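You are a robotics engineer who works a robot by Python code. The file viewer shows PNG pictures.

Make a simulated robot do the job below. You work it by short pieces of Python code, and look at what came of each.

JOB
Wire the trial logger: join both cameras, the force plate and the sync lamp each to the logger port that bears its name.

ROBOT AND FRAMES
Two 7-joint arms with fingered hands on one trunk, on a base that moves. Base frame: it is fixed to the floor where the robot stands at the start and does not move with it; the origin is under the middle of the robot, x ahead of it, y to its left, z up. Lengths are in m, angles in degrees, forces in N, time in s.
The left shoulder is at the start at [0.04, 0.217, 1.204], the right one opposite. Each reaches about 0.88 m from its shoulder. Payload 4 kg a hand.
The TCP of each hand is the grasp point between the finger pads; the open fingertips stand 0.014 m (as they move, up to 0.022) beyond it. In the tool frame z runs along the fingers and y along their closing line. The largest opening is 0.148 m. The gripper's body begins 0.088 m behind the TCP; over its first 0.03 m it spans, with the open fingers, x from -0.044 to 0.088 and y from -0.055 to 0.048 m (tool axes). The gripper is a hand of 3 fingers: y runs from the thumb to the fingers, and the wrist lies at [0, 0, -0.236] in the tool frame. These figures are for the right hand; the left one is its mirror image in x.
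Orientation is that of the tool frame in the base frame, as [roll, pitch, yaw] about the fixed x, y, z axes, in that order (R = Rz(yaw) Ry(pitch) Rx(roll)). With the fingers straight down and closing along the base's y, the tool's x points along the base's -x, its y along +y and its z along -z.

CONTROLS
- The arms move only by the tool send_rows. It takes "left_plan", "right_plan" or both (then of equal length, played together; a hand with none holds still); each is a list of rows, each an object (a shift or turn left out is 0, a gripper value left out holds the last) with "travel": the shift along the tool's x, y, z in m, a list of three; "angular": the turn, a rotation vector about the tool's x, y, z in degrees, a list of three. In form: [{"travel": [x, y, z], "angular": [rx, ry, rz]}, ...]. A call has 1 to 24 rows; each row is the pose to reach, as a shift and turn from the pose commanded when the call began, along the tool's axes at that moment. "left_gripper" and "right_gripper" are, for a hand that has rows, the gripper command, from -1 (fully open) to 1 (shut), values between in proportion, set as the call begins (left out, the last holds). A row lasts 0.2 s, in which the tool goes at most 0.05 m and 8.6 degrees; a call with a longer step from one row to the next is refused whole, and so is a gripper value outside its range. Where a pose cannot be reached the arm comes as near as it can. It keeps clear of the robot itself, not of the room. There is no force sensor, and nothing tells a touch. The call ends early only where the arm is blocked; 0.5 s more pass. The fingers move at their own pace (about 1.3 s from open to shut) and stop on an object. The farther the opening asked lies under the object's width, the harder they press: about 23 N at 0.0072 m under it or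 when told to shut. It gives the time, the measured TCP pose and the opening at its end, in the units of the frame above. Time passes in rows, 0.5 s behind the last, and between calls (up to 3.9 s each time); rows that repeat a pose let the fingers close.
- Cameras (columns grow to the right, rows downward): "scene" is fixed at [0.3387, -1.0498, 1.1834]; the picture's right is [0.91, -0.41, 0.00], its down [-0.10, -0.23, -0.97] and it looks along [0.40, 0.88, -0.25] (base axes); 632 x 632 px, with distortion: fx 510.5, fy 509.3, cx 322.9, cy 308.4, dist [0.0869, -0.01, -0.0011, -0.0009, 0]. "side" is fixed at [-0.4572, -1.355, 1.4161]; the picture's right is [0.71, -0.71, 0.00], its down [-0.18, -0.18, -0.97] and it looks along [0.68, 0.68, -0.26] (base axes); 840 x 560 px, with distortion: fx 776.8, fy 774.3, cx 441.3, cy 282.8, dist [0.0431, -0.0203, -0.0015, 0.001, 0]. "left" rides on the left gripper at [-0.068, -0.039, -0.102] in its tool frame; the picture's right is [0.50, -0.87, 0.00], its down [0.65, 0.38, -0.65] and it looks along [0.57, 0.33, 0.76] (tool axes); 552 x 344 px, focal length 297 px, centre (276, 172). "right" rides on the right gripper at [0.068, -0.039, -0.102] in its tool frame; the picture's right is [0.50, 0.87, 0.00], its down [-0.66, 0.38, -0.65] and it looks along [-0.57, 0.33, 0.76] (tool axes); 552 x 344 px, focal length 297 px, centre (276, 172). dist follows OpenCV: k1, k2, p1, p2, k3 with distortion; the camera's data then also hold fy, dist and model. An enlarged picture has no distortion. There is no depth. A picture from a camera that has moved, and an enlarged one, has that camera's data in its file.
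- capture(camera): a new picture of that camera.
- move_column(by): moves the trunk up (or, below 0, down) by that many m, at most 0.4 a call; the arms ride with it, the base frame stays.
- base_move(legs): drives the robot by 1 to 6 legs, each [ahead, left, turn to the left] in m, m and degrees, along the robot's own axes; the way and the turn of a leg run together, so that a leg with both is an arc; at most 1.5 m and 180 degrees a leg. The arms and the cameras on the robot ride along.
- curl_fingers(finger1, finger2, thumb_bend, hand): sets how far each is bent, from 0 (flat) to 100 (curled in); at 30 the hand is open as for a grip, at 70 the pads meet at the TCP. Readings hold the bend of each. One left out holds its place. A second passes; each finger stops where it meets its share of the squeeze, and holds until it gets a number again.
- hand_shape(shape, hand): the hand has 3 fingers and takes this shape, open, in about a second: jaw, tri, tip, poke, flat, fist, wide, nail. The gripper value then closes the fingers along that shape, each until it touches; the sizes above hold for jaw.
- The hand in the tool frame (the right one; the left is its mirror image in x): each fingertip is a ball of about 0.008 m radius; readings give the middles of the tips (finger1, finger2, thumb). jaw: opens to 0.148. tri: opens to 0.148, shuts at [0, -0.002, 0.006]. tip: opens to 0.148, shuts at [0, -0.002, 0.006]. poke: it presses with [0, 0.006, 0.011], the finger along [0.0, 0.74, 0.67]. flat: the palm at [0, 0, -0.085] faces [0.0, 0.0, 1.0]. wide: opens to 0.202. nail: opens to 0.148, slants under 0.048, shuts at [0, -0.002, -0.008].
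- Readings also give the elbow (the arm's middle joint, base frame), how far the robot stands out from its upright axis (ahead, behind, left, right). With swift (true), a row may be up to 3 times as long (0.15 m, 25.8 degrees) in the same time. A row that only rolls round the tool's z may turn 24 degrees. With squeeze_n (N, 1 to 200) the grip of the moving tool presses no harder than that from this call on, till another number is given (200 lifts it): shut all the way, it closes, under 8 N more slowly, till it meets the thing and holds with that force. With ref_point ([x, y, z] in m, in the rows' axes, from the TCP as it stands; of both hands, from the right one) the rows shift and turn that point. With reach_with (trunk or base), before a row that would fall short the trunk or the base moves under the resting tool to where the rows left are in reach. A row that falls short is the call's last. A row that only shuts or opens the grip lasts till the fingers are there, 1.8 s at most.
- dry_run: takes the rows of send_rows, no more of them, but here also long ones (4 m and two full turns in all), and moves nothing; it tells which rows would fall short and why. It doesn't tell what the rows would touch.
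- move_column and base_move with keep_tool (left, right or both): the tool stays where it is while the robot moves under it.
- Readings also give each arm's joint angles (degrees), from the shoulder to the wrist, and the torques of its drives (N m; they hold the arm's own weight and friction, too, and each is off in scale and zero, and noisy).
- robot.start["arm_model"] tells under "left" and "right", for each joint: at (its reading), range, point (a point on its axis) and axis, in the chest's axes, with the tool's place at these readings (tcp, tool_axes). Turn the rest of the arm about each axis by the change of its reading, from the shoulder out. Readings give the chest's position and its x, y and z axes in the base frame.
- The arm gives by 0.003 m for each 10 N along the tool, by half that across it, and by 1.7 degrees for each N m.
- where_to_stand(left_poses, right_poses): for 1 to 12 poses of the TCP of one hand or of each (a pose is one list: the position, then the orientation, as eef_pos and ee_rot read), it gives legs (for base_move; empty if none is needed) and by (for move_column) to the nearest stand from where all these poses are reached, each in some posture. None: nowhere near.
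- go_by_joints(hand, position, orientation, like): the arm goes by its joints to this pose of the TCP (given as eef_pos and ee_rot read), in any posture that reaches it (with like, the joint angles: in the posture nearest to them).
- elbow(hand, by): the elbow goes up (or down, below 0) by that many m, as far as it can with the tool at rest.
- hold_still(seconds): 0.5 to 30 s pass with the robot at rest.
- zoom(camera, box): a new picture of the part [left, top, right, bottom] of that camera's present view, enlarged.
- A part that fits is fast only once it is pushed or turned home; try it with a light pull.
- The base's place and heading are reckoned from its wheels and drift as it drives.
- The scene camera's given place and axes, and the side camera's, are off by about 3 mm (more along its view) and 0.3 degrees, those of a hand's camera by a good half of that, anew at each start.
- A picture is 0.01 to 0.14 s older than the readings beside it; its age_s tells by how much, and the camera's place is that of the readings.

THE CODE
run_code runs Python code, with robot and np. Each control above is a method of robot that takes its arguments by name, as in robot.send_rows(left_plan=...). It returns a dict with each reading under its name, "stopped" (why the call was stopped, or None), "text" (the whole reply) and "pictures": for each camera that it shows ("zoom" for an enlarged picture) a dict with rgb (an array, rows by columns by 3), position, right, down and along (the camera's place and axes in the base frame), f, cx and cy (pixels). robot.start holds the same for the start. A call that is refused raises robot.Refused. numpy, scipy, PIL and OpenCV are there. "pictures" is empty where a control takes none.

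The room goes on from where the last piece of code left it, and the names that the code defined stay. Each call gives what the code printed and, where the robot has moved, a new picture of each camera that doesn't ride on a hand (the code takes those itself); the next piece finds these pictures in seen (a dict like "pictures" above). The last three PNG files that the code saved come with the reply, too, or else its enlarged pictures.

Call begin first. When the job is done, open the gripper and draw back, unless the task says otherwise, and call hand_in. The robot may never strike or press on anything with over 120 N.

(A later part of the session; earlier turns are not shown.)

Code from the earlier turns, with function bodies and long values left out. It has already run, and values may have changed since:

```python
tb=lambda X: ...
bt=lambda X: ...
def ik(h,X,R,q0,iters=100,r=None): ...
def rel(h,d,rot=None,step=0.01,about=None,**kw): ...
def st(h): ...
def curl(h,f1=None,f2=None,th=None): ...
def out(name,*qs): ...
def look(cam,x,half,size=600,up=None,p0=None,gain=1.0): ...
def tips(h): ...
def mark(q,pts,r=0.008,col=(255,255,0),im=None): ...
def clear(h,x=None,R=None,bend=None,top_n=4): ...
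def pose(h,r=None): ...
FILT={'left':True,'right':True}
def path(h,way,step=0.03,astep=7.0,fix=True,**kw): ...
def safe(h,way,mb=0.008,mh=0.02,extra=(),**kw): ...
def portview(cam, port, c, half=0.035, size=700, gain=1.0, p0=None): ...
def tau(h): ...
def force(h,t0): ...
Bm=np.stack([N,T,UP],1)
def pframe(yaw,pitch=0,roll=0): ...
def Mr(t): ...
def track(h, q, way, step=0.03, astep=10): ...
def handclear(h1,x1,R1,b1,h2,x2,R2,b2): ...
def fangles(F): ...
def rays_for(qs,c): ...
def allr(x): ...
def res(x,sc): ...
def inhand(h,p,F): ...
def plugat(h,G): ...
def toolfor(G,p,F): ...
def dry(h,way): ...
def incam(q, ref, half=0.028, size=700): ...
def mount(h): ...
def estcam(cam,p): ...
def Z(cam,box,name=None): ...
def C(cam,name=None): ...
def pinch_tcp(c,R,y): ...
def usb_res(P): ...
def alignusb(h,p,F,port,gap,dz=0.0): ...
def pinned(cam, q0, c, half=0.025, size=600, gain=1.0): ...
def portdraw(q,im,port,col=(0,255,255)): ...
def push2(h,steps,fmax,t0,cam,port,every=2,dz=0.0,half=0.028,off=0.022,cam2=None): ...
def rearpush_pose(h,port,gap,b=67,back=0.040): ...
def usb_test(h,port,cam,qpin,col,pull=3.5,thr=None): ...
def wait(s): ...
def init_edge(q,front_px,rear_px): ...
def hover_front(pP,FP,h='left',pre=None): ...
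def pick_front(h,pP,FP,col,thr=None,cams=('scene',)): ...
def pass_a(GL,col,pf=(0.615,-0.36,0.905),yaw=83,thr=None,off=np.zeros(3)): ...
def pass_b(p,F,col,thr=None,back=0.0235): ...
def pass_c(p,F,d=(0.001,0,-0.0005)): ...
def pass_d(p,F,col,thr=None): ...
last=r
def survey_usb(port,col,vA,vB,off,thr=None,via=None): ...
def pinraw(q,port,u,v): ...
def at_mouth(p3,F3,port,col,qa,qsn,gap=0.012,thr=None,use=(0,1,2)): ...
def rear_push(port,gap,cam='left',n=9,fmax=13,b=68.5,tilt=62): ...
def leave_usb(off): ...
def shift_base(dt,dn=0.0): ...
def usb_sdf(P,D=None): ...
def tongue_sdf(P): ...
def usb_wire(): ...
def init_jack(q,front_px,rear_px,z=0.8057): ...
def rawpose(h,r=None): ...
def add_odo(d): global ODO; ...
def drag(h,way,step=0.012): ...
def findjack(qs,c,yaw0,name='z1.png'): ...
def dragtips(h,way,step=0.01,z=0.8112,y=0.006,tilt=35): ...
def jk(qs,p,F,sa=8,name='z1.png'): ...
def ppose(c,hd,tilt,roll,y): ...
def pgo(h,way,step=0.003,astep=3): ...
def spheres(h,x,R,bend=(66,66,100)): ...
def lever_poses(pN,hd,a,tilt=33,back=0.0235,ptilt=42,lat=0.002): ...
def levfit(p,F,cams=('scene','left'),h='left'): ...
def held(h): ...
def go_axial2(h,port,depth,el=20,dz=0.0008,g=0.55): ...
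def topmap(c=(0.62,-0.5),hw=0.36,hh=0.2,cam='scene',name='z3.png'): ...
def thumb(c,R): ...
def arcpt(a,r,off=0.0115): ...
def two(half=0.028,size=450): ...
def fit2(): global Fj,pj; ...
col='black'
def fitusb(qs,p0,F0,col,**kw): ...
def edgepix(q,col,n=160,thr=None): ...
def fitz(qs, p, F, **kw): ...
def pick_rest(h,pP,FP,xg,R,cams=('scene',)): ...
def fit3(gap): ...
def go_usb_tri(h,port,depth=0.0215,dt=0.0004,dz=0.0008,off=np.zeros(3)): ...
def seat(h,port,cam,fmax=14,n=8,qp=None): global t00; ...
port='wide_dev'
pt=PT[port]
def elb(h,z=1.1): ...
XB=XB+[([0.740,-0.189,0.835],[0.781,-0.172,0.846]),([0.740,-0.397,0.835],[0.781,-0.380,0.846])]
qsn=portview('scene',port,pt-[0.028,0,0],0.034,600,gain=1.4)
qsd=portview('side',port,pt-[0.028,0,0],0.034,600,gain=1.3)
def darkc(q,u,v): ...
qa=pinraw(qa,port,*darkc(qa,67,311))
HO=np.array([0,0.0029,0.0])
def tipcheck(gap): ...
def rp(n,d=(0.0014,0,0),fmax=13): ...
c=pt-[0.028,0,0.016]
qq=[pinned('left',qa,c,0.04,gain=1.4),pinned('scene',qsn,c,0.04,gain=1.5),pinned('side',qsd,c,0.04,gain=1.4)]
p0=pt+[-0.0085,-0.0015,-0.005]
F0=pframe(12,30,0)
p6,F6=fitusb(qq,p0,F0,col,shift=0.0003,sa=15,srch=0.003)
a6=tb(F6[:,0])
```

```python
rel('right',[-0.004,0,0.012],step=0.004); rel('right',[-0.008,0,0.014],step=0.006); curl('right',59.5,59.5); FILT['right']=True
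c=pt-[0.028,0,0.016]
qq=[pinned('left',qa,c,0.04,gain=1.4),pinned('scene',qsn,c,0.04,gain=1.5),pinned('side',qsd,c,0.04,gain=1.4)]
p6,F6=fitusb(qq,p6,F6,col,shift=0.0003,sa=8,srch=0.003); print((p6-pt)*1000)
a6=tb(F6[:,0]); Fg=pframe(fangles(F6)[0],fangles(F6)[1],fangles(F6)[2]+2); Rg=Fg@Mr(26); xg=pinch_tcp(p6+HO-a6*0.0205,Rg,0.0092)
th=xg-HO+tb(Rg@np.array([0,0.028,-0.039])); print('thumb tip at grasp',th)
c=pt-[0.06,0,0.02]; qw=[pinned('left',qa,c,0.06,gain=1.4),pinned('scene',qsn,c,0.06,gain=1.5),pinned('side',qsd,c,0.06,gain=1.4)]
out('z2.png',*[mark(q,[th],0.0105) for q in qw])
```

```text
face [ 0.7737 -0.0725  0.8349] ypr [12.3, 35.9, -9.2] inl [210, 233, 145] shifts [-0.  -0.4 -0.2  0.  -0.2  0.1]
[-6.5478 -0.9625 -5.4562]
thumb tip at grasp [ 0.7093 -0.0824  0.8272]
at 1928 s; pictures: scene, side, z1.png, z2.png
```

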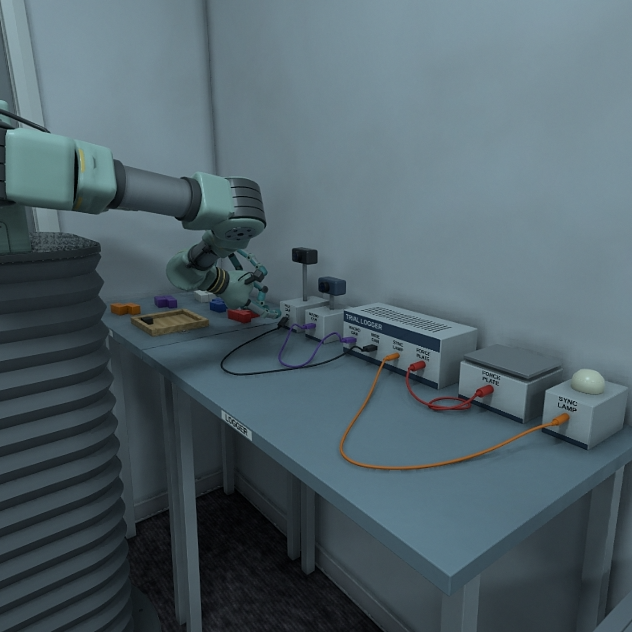

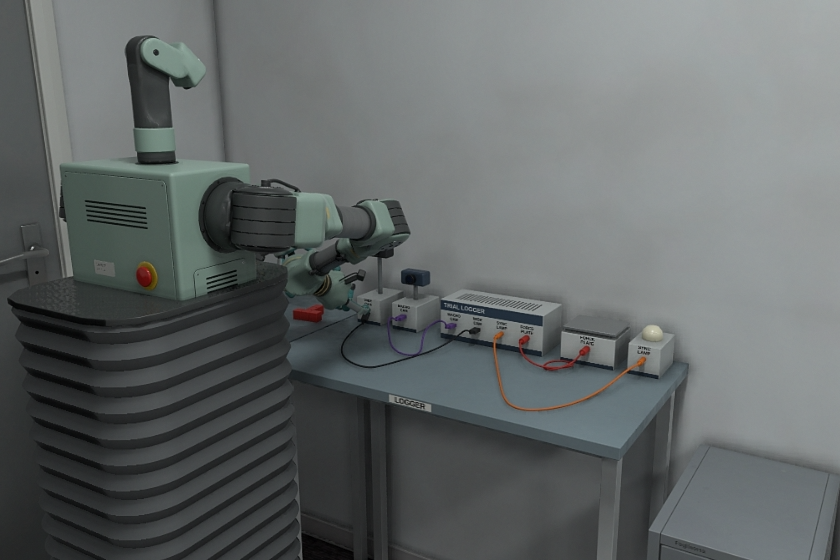

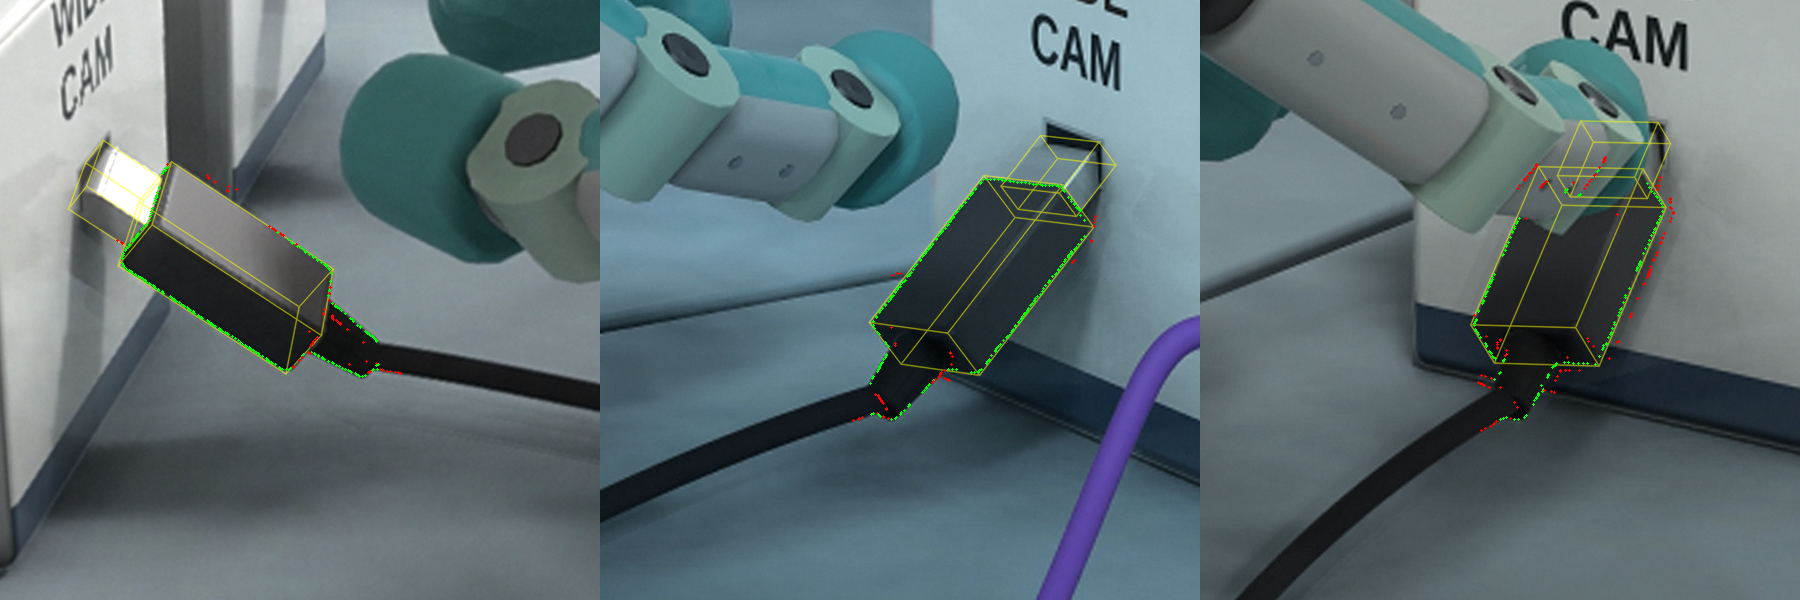

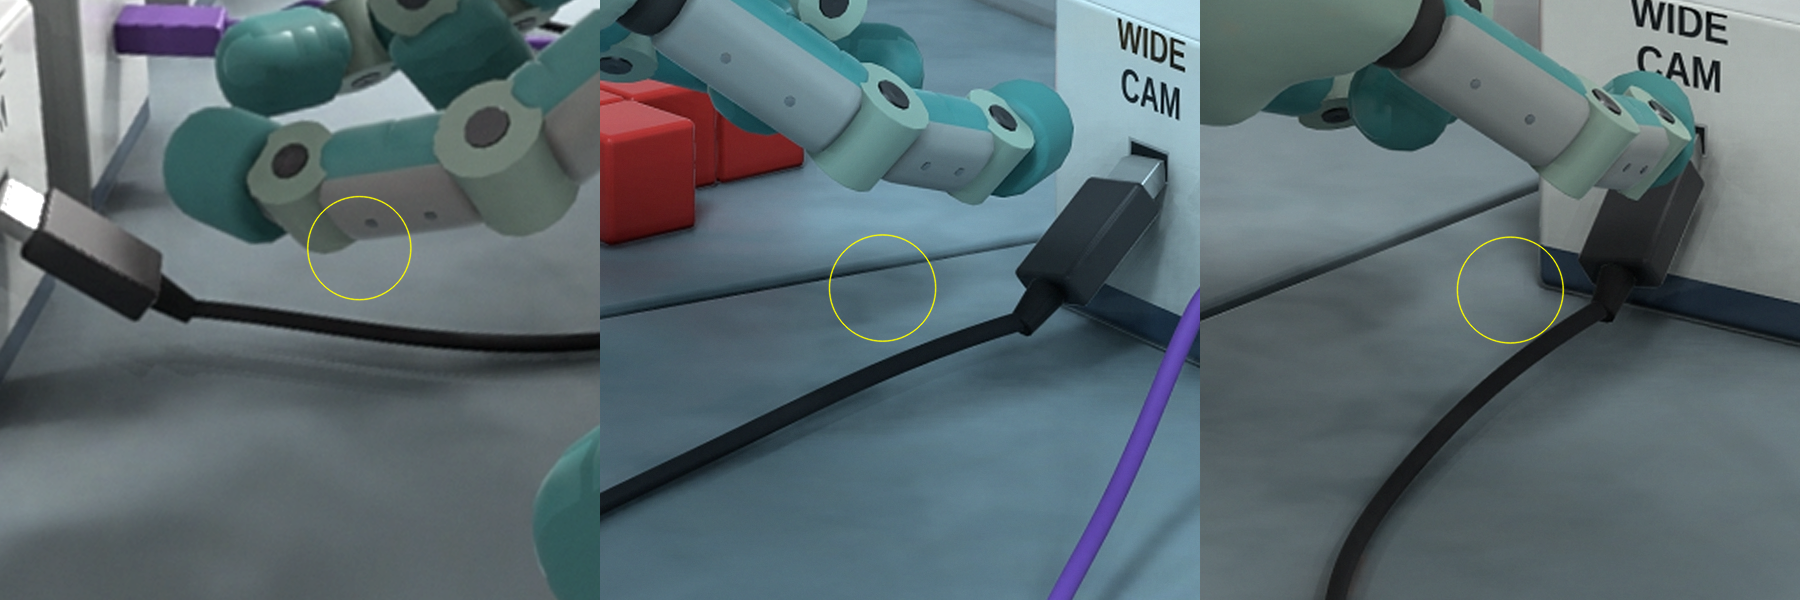

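```python
u6=tb(F6[:,2]); y6=tb(F6[:,1]); xg=pinch_tcp(p6+HO-a6*0.0205+u6*0.0005,Rg,0.0092)
safe('right',[(xg+[-0.012,0,0.034],Rg)],step=0.006,astep=3); print(tb(np.array(last['right_elbow'])))
safe('right',[(xg+[-0.006,0,0.014],Rg)],step=0.005,astep=3); st('right')
def gcheck(extra=None):
    c=p6-a6*0.016
    qq=[pinned('left',qa,c,0.035,gain=1.4),pinned('scene',qsn,c,0.035,gain=1.5),look('right',c+HO,0.035,600,gain=1.3)]
    T_=tips('right')[:2]
    out('z2.png',mark(qq[0],T_-HO,0.0105),mark(qq[1],T_-HO,0.0105),mark(qq[2],T_,0.0105))
    p,F=fitusb(qq[:2],p6,F6,col,shift=0.0003,sa=5,srch=0.002,name='z3.png')
    pr,Fr=fitusb(qq[2:],p+HO,F,col,shift=0.0001,sa=0.5,sp=0.002,srch=0.004)
    print('hand offset by right cam',((pr-p)*1000).round(1),'tips in plug frame',((bt(T_)-bt(pr))@F*1000).round(1).tolist()); return p,F,pr
p6,F6,pr=gcheck()
```

```text
[ 0.5075 -0.3113  1.1387]
right tb [ 0.7499 -0.072   0.8479] yaw -160.9 tilt -61.5 roll 5.9 q [81, 2, -125, 86, 37, -84, -42] bend [59.0, 59.0, 100.0] tips [[0.0236, 0.0141, 0.0062], [-0.0234, 0.0139, 0.0062], [-0.0006, 0.0282, -0.0381]]
face [ 0.7736 -0.0723  0.8349] ypr [12.9, 36.4, -12.1] inl [170, 146] shifts [-0.  -0.1 -0.1  0.1]
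face [ 0.7728 -0.0705  0.8359] ypr [12.4, 36.2, -11.8] inl [179] shifts [-0. -0.]
hand offset by right cam [-0.8  1.7  1.1] tips in plug frame [[-21.3, -23.8, 9.9], [-20.9, 23.0, 13.7]]
at 1932 s; pictures: scene, side, z2.png, z3.png, z1.png
```

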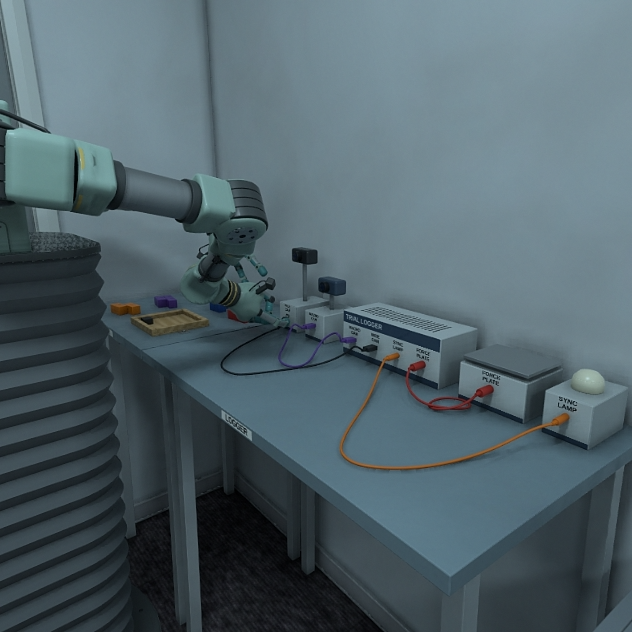

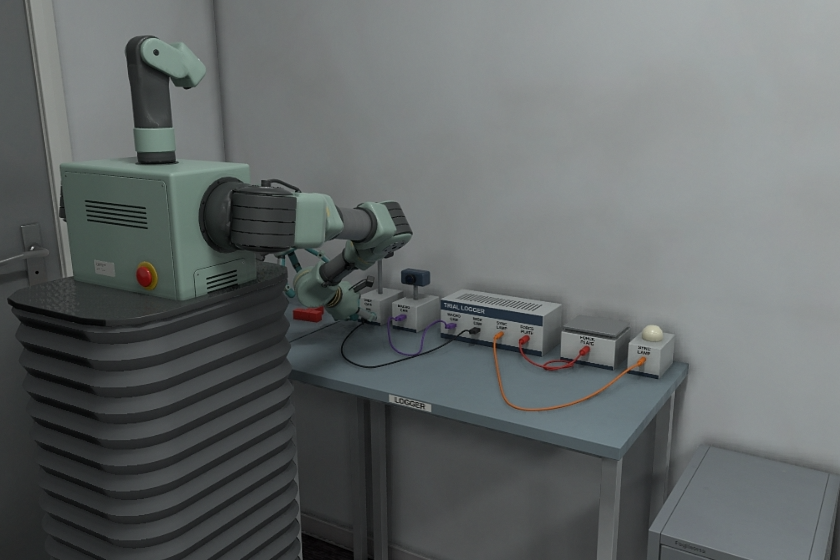

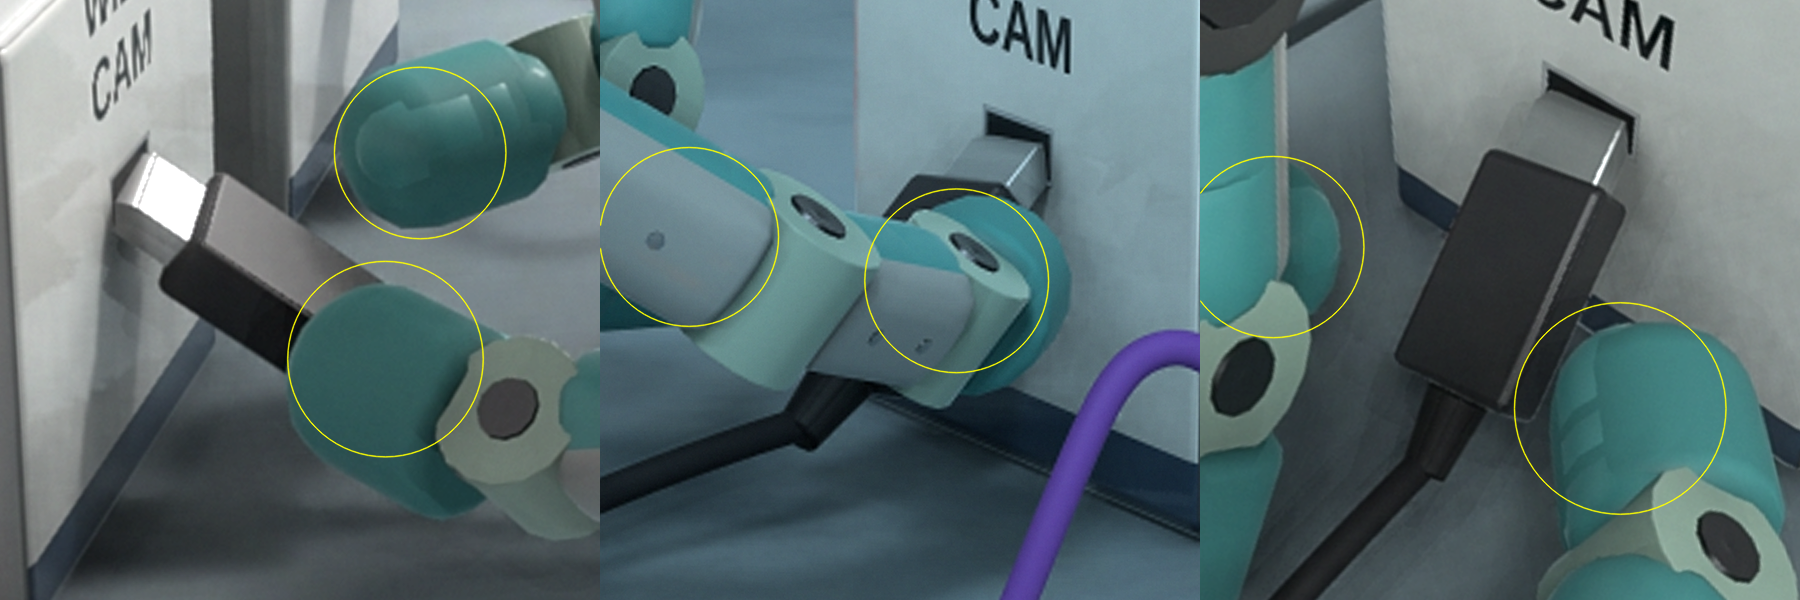

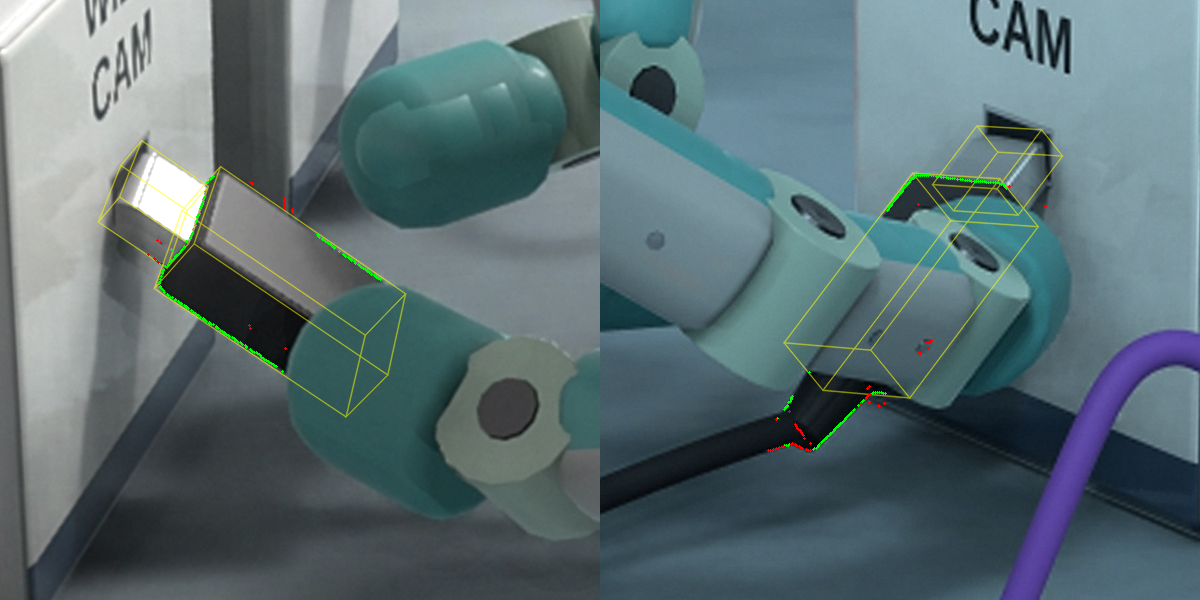

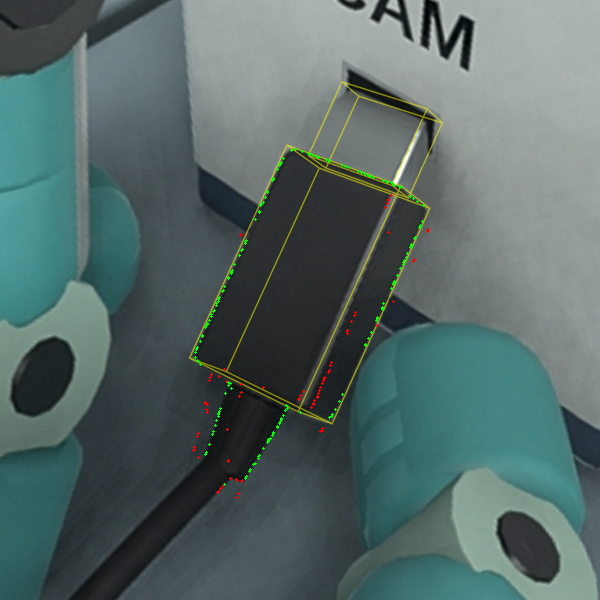

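```python
HO=np.array([-0.0005,0.0021,0.0011]); a6=tb(F6[:,0]); u6=tb(F6[:,2])
Fg=pframe(12.4,36.1,-10.3); Rg=Fg@Mr(26); xg=pinch_tcp(p6+HO-a6*0.0205+u6*0.0003,Rg,0.0092); print(clear('right',xg,Rg,[59,59,100],3))
t0=tau('right'); path('right',[(xg+[-0.002,0,0.005],Rg)],step=0.004); curl('right',61,61); path('right',[(xg,Rg)],step=0.003); print(force('right',t0),tb(rawpose('right')[0])-xg)
p6,F6,pr=gcheck()
```

```text
[(('f20', 'table'), np.float64(7.0)), (('f21', 'table'), np.float64(7.0)), (('f22', 'table'), np.float64(12.4))]
[-2.9 -1.   2.1] [ 0.0007 -0.0017  0.0005]
face [ 0.7738 -0.0723  0.8347] ypr [11.7, 35.4, -9.0] inl [173, 164] shifts [-0.2 -0.2 -0.2  0.1]
face [ 0.7722 -0.0696  0.8362] ypr [12.6, 35.6, -9.4] inl [182] shifts [ 0. -0.]
hand offset by right cam [-1.6  2.7  1.5] tips in plug frame [[-22.0, -22.0, -2.0], [-22.5, 19.5, -2.9]]
at 1936 s; pictures: scene, side, z2.png, z3.png, z1.png
```

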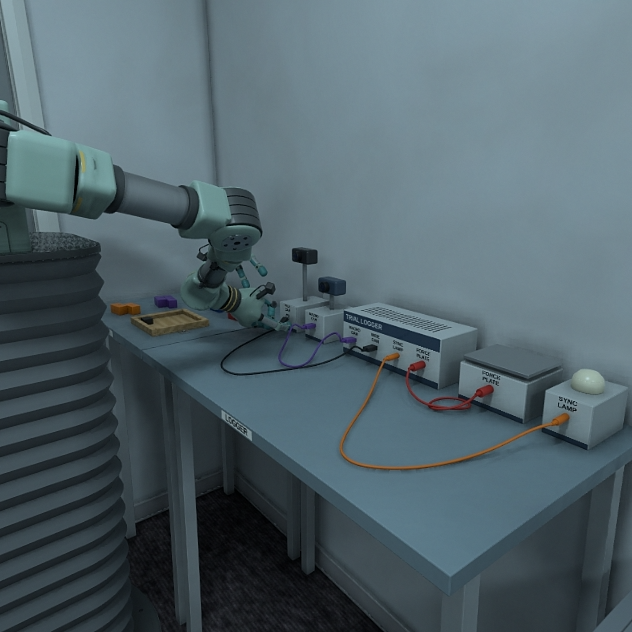

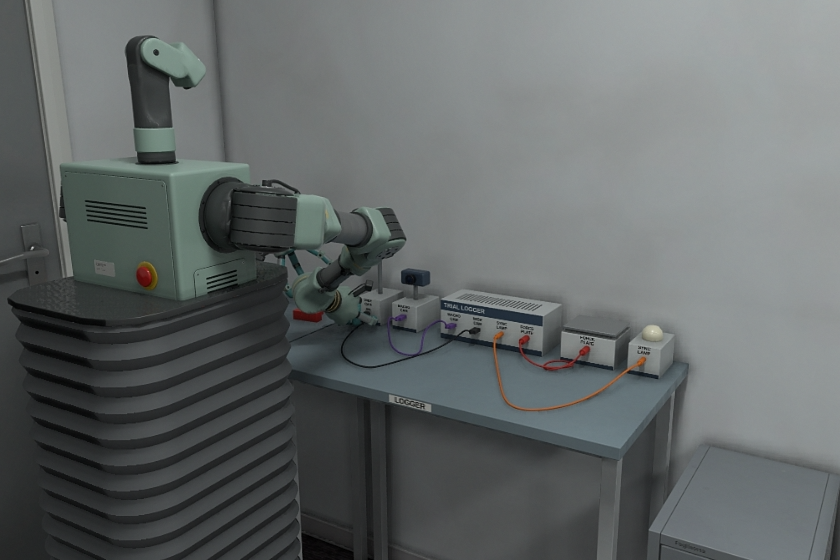

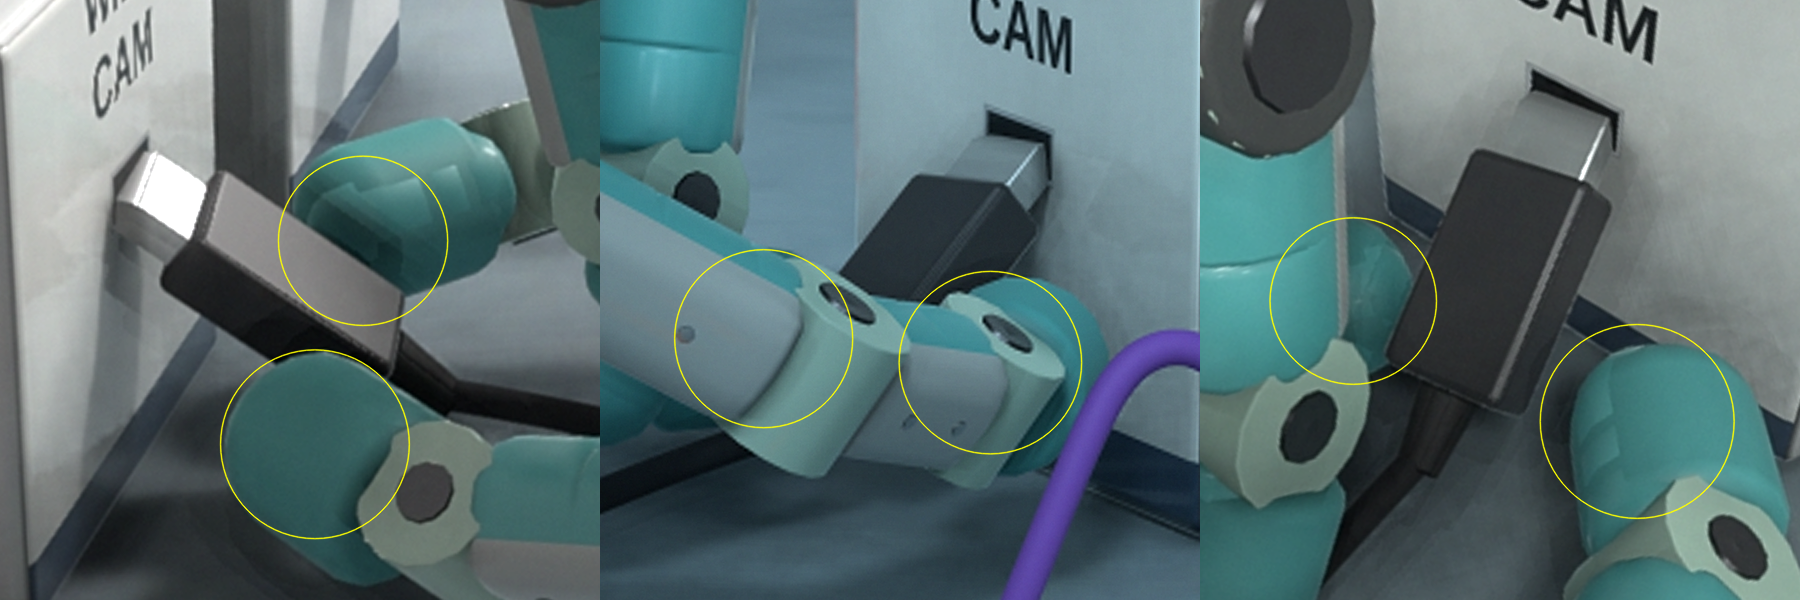

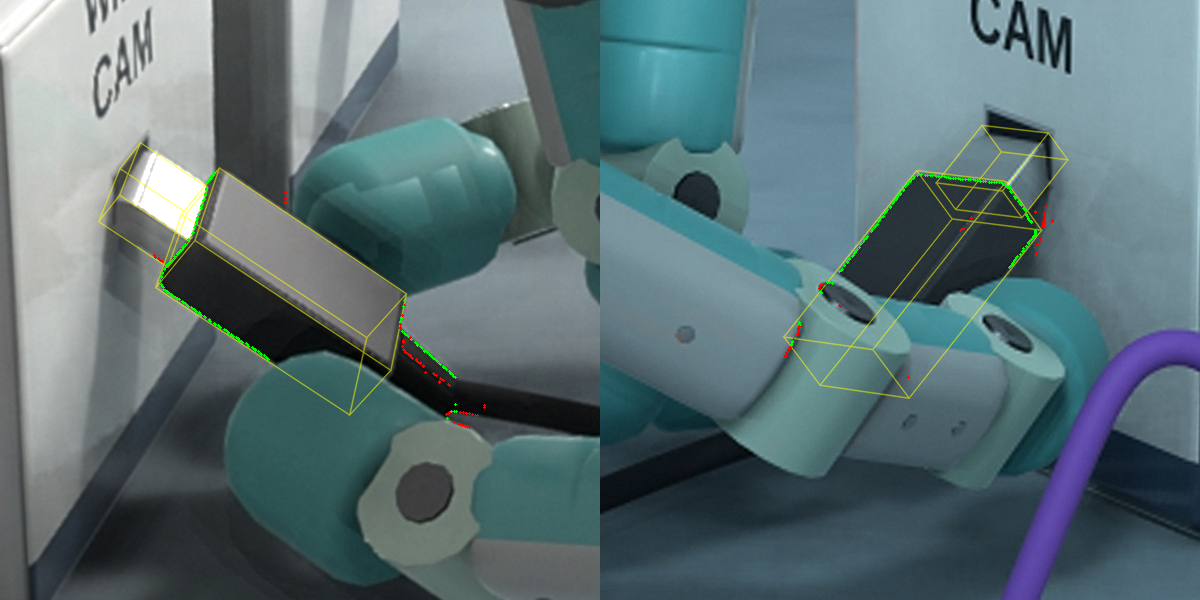

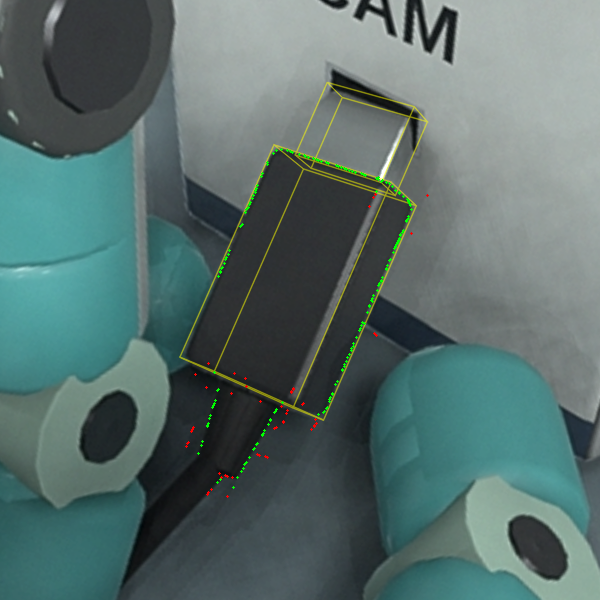

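```python
y6=tb(F6[:,1]); rel('right',y6*0.0013+u6*0.0008); FILT['right']=False
curl('right',63,63); print(last['right_fingertips'][:2]); t0=tau('right')
curl('right',70,70); wait(1.0); print(last['right_bend'],last['right_fingertips'][:2],force('right',t0))
c=p6-a6*0.016
qq=[pinned('left',qa,c,0.035,gain=1.4),pinned('scene',qsn,c,0.035,gain=1.5),look('right',c+HO,0.035,600,gain=1.3)]; out('z2.png',*qq)
p7,F7=fitusb(qq,p6,F6,col,shift=0.0003,sa=8,srch=0.004,wts=[1,1,0.1]); print((p7-pt)*1000)
```

```text
[[0.018, 0.0102, 0.0058], [-0.0174, 0.0105, 0.0063]]
[64.0, 64.0, 100.0] [[0.0139, 0.0066, 0.0094], [-0.0144, 0.0074, 0.0114]] [-2.6 -0.3 -1.9]
face [ 0.7743 -0.0726  0.834 ] ypr [13.6, 39.2, -12.4] inl [136, 122, 125] shifts [ 0.1 -0.5 -0.3  0.   2.   3.7]
[-5.9779 -1.0612 -6.3634]
at 1940 s; pictures: scene, side, z2.png, z1.png
```

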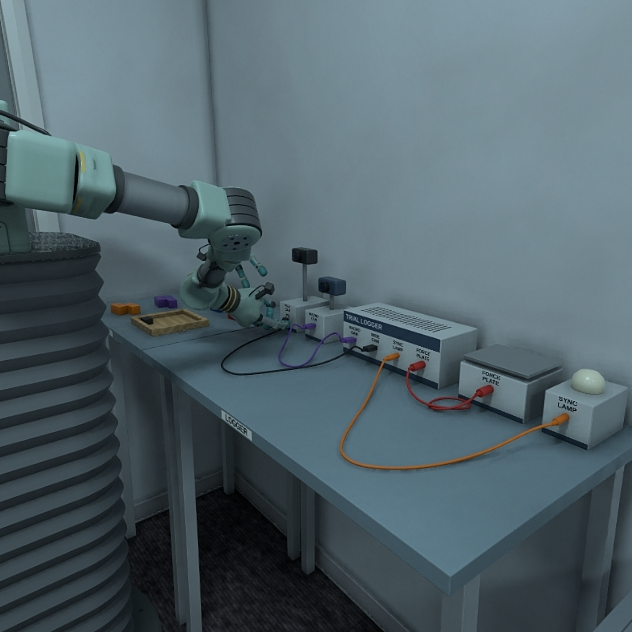

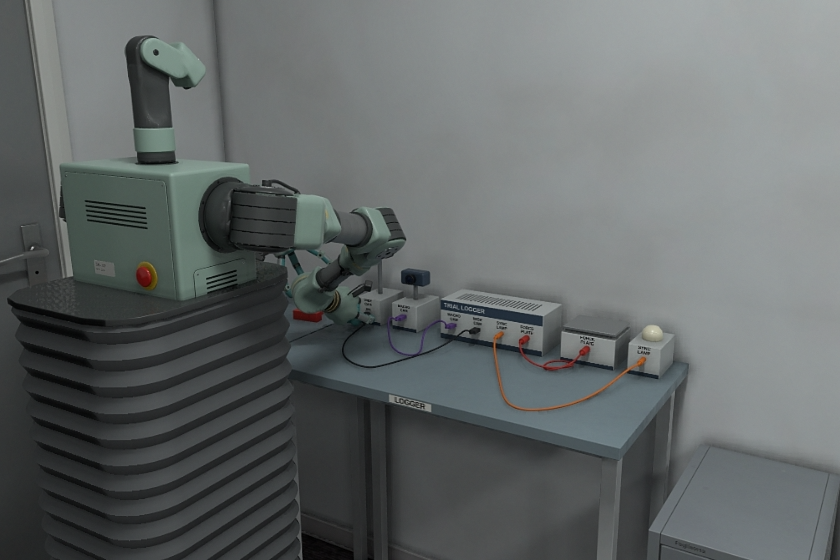

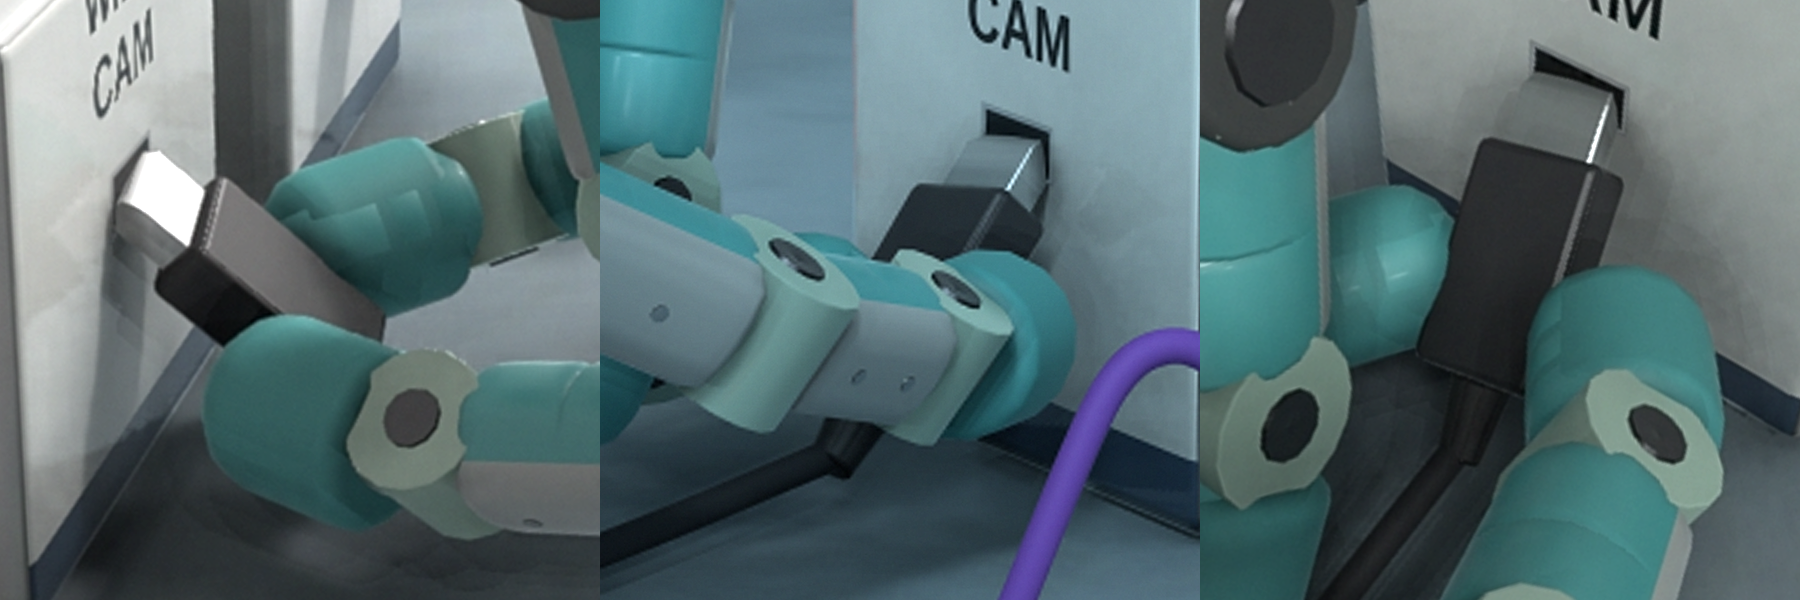

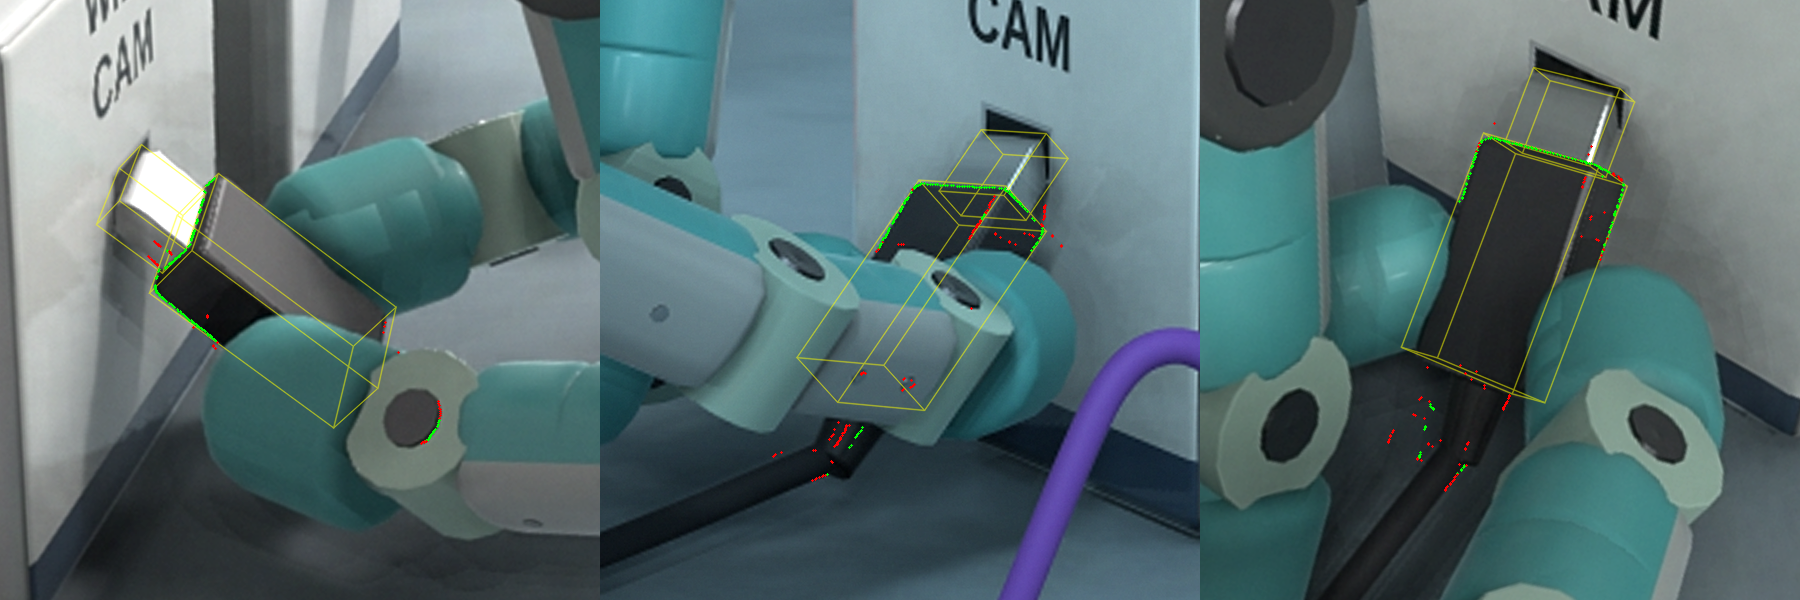

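```python
rel('right',[-0.008,0,0.001],step=0.003); rel('right',[-0.016,0,0.016],step=0.005); FILT['right']=True; print(last['right_fingertips'][:2],held('right'))
p7b=p7+[-0.0225,0,0.017]; c=p7b-tb(F7[:,0])*0.012
qq=[pinned('left',qa,c,0.035,gain=1.4),pinned('scene',qsn,c,0.035,gain=1.5),look('right',c+HO,0.035,600,gain=1.3)]
p8,F8=fitusb(qq,p7b,pframe(14,41,-12),col,shift=0.0003,sa=8,srch=0.004,wts=[1,1,0.1]); print((p8-pt)*1000)
GR=inhand('right',p8+HO,F8); print(GR, 'tips',((bt(tips('right')[:2])-bt(p8+HO))@F8*1000).round(1).tolist())
for pit in (0,5,10):
    xe,Re=toolfor(GR,pt+HO-[0.004,0,0],pframe(0,pit,0)); print(pit,clear('right',xe,Re,None,4),ik('right',bt(xe),Re,last['right_joint angles']))
```

```text
[[0.0135, 0.005, 0.0098], [-0.0141, 0.0059, 0.0107]] True
face [ 0.7536 -0.0712  0.8517] ypr [16.2, 37.2, -14.7] inl [154, 253, 197] shifts [-0.1 -0.3 -0.1  0.2  2.8  2.2]
[-26.6141   0.3856  11.3612]
(array([ 0.0002, -0.0105,  0.0196]), array([[-0.0496, -0.9981, -0.0373],
       [-0.9096,  0.0606, -0.4111],
       [ 0.4125,  0.0135, -0.9108]])) tips [[-18.8, -12.4, 2.0], [-17.9, 15.2, 1.9]]
0 [(('th2', 'wide'), np.float64(18.3)), (('f20', 'wide'), np.float64(18.8)), (('f10', 'wide'), np.float64(19.4)), (('th2', 'widecam'), np.float64(19.7))] (array([  87.2419,   -0.9804, -112.9562,   60.5511,   93.2232,  -68.2438,
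        -85.4643]), True)
5 [(('f20', 'wide'), np.float64(19.1)), (('f10', 'wide'), np.float64(19.7)), (('th2', 'wide'), np.float64(20.3)), (('th1', 'wide'), np.float64(22.9))] (array([  87.3014,    0.2588, -114.3974,   66.4701,   84.1667,  -67.1089,
        -76.9053]), True)
10 [(('f20', 'wide'), np.float64(19.2)), (('f10', 'wide'), np.float64(19.8)), (('th2', 'wide'), np.float64(22.5)), (('th1', 'wide'), np.float64(25.5))] (array([  86.7578,    1.1458, -115.377 ,   71.2398,   75.2609,  -67.7476,
        -68.4967]), True)
at 1942 s; pictures: scene, side, z1.png
```

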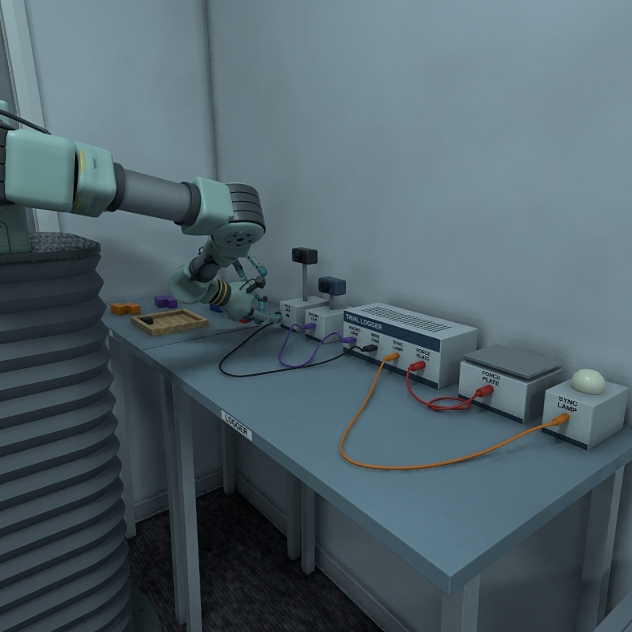

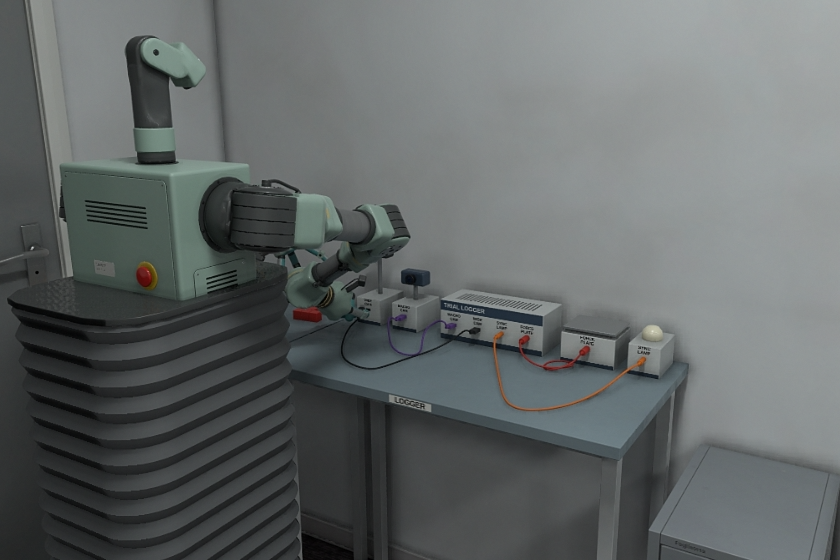

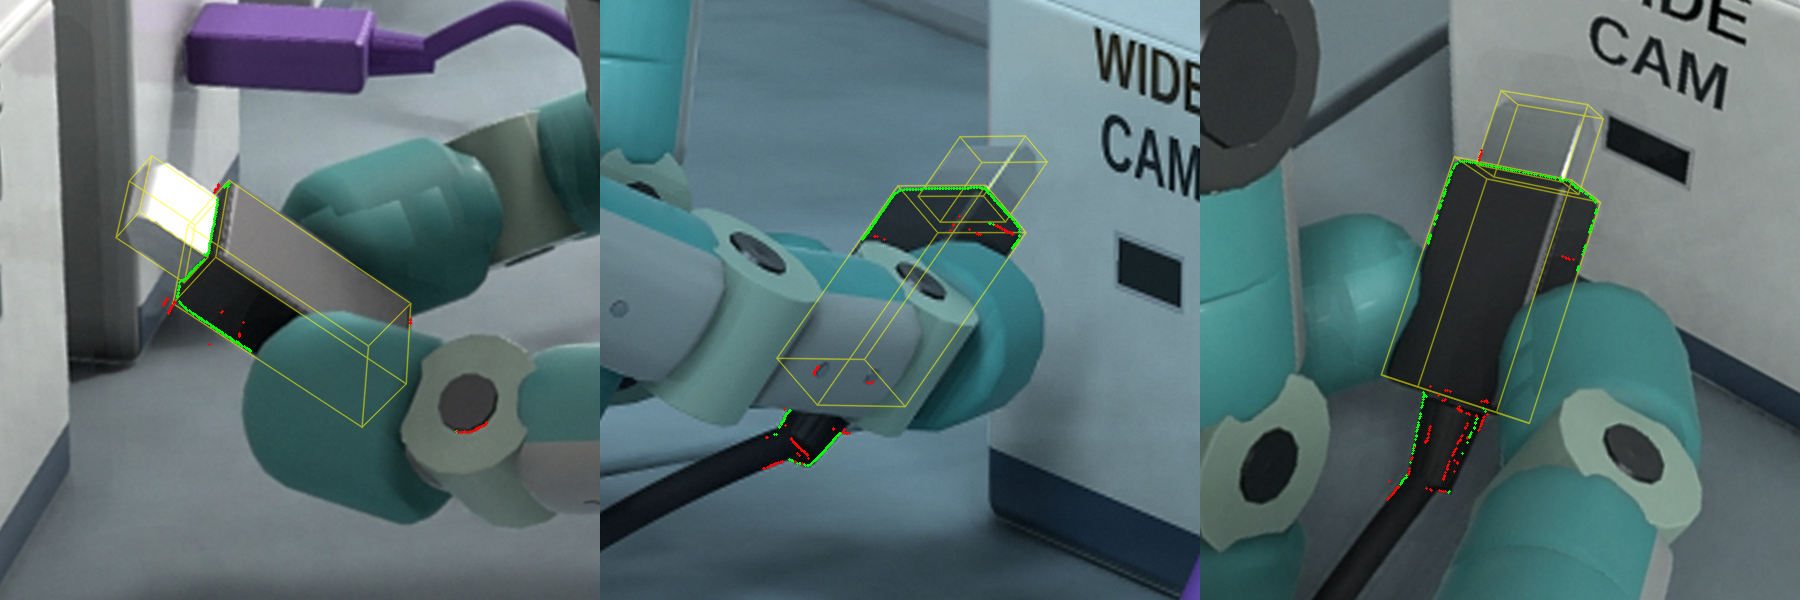

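```python
w=[toolfor(GR,pt+HO+[-0.028,0,0.008],pframe(8,18,-7)),toolfor(GR,pt+HO+[-0.024,0,0.0005],Bm)]
safe('right',w,step=0.005,astep=3,extra=XB); st('right'); print('elbow',tb(np.array(last['right_elbow'])),held('right'))
c=pt-[0.022,0,0]
qq=[pinned('left',qa,c,0.032,gain=1.3),pinned('scene',qsn,c,0.032,gain=1.4),portview('right',port,c,0.032,600,gain=1.2),pinned('side',qsd,c,0.032,gain=1.3)]
p3,F3=fitusb(qq,pt-[0.024,0,0],Bm,col,shift=0.0004); print((p3-pt)*1000)
out('z2.png',*[portdraw(q,q['rgb'].copy(),port) for q in qq[:3]])
```

```text
right tb [ 0.738  -0.0688  0.8555] yaw 176.1 tilt -24.3 roll -2.1 q [86, 1, -109, 69, 89, -75, -77] bend [65.0, 64.0, 100.0] tips [[0.0123, 0.0055, 0.01], [-0.0141, 0.0059, 0.0107], [-0.0006, 0.0282, -0.0381]]
elbow [ 0.5089 -0.3038  1.159 ] True
right port not found
face [ 0.7568 -0.07    0.8425] ypr [1.0, 2.5, -1.8] inl [142, 212, 230, 84] shifts [-0.7  0.2 -0.9 -0.6  1.1  1.4 -0.7 -0.5]
[-23.4848   1.5706   2.1521]
at 1946 s; pictures: scene, side, z2.png
```

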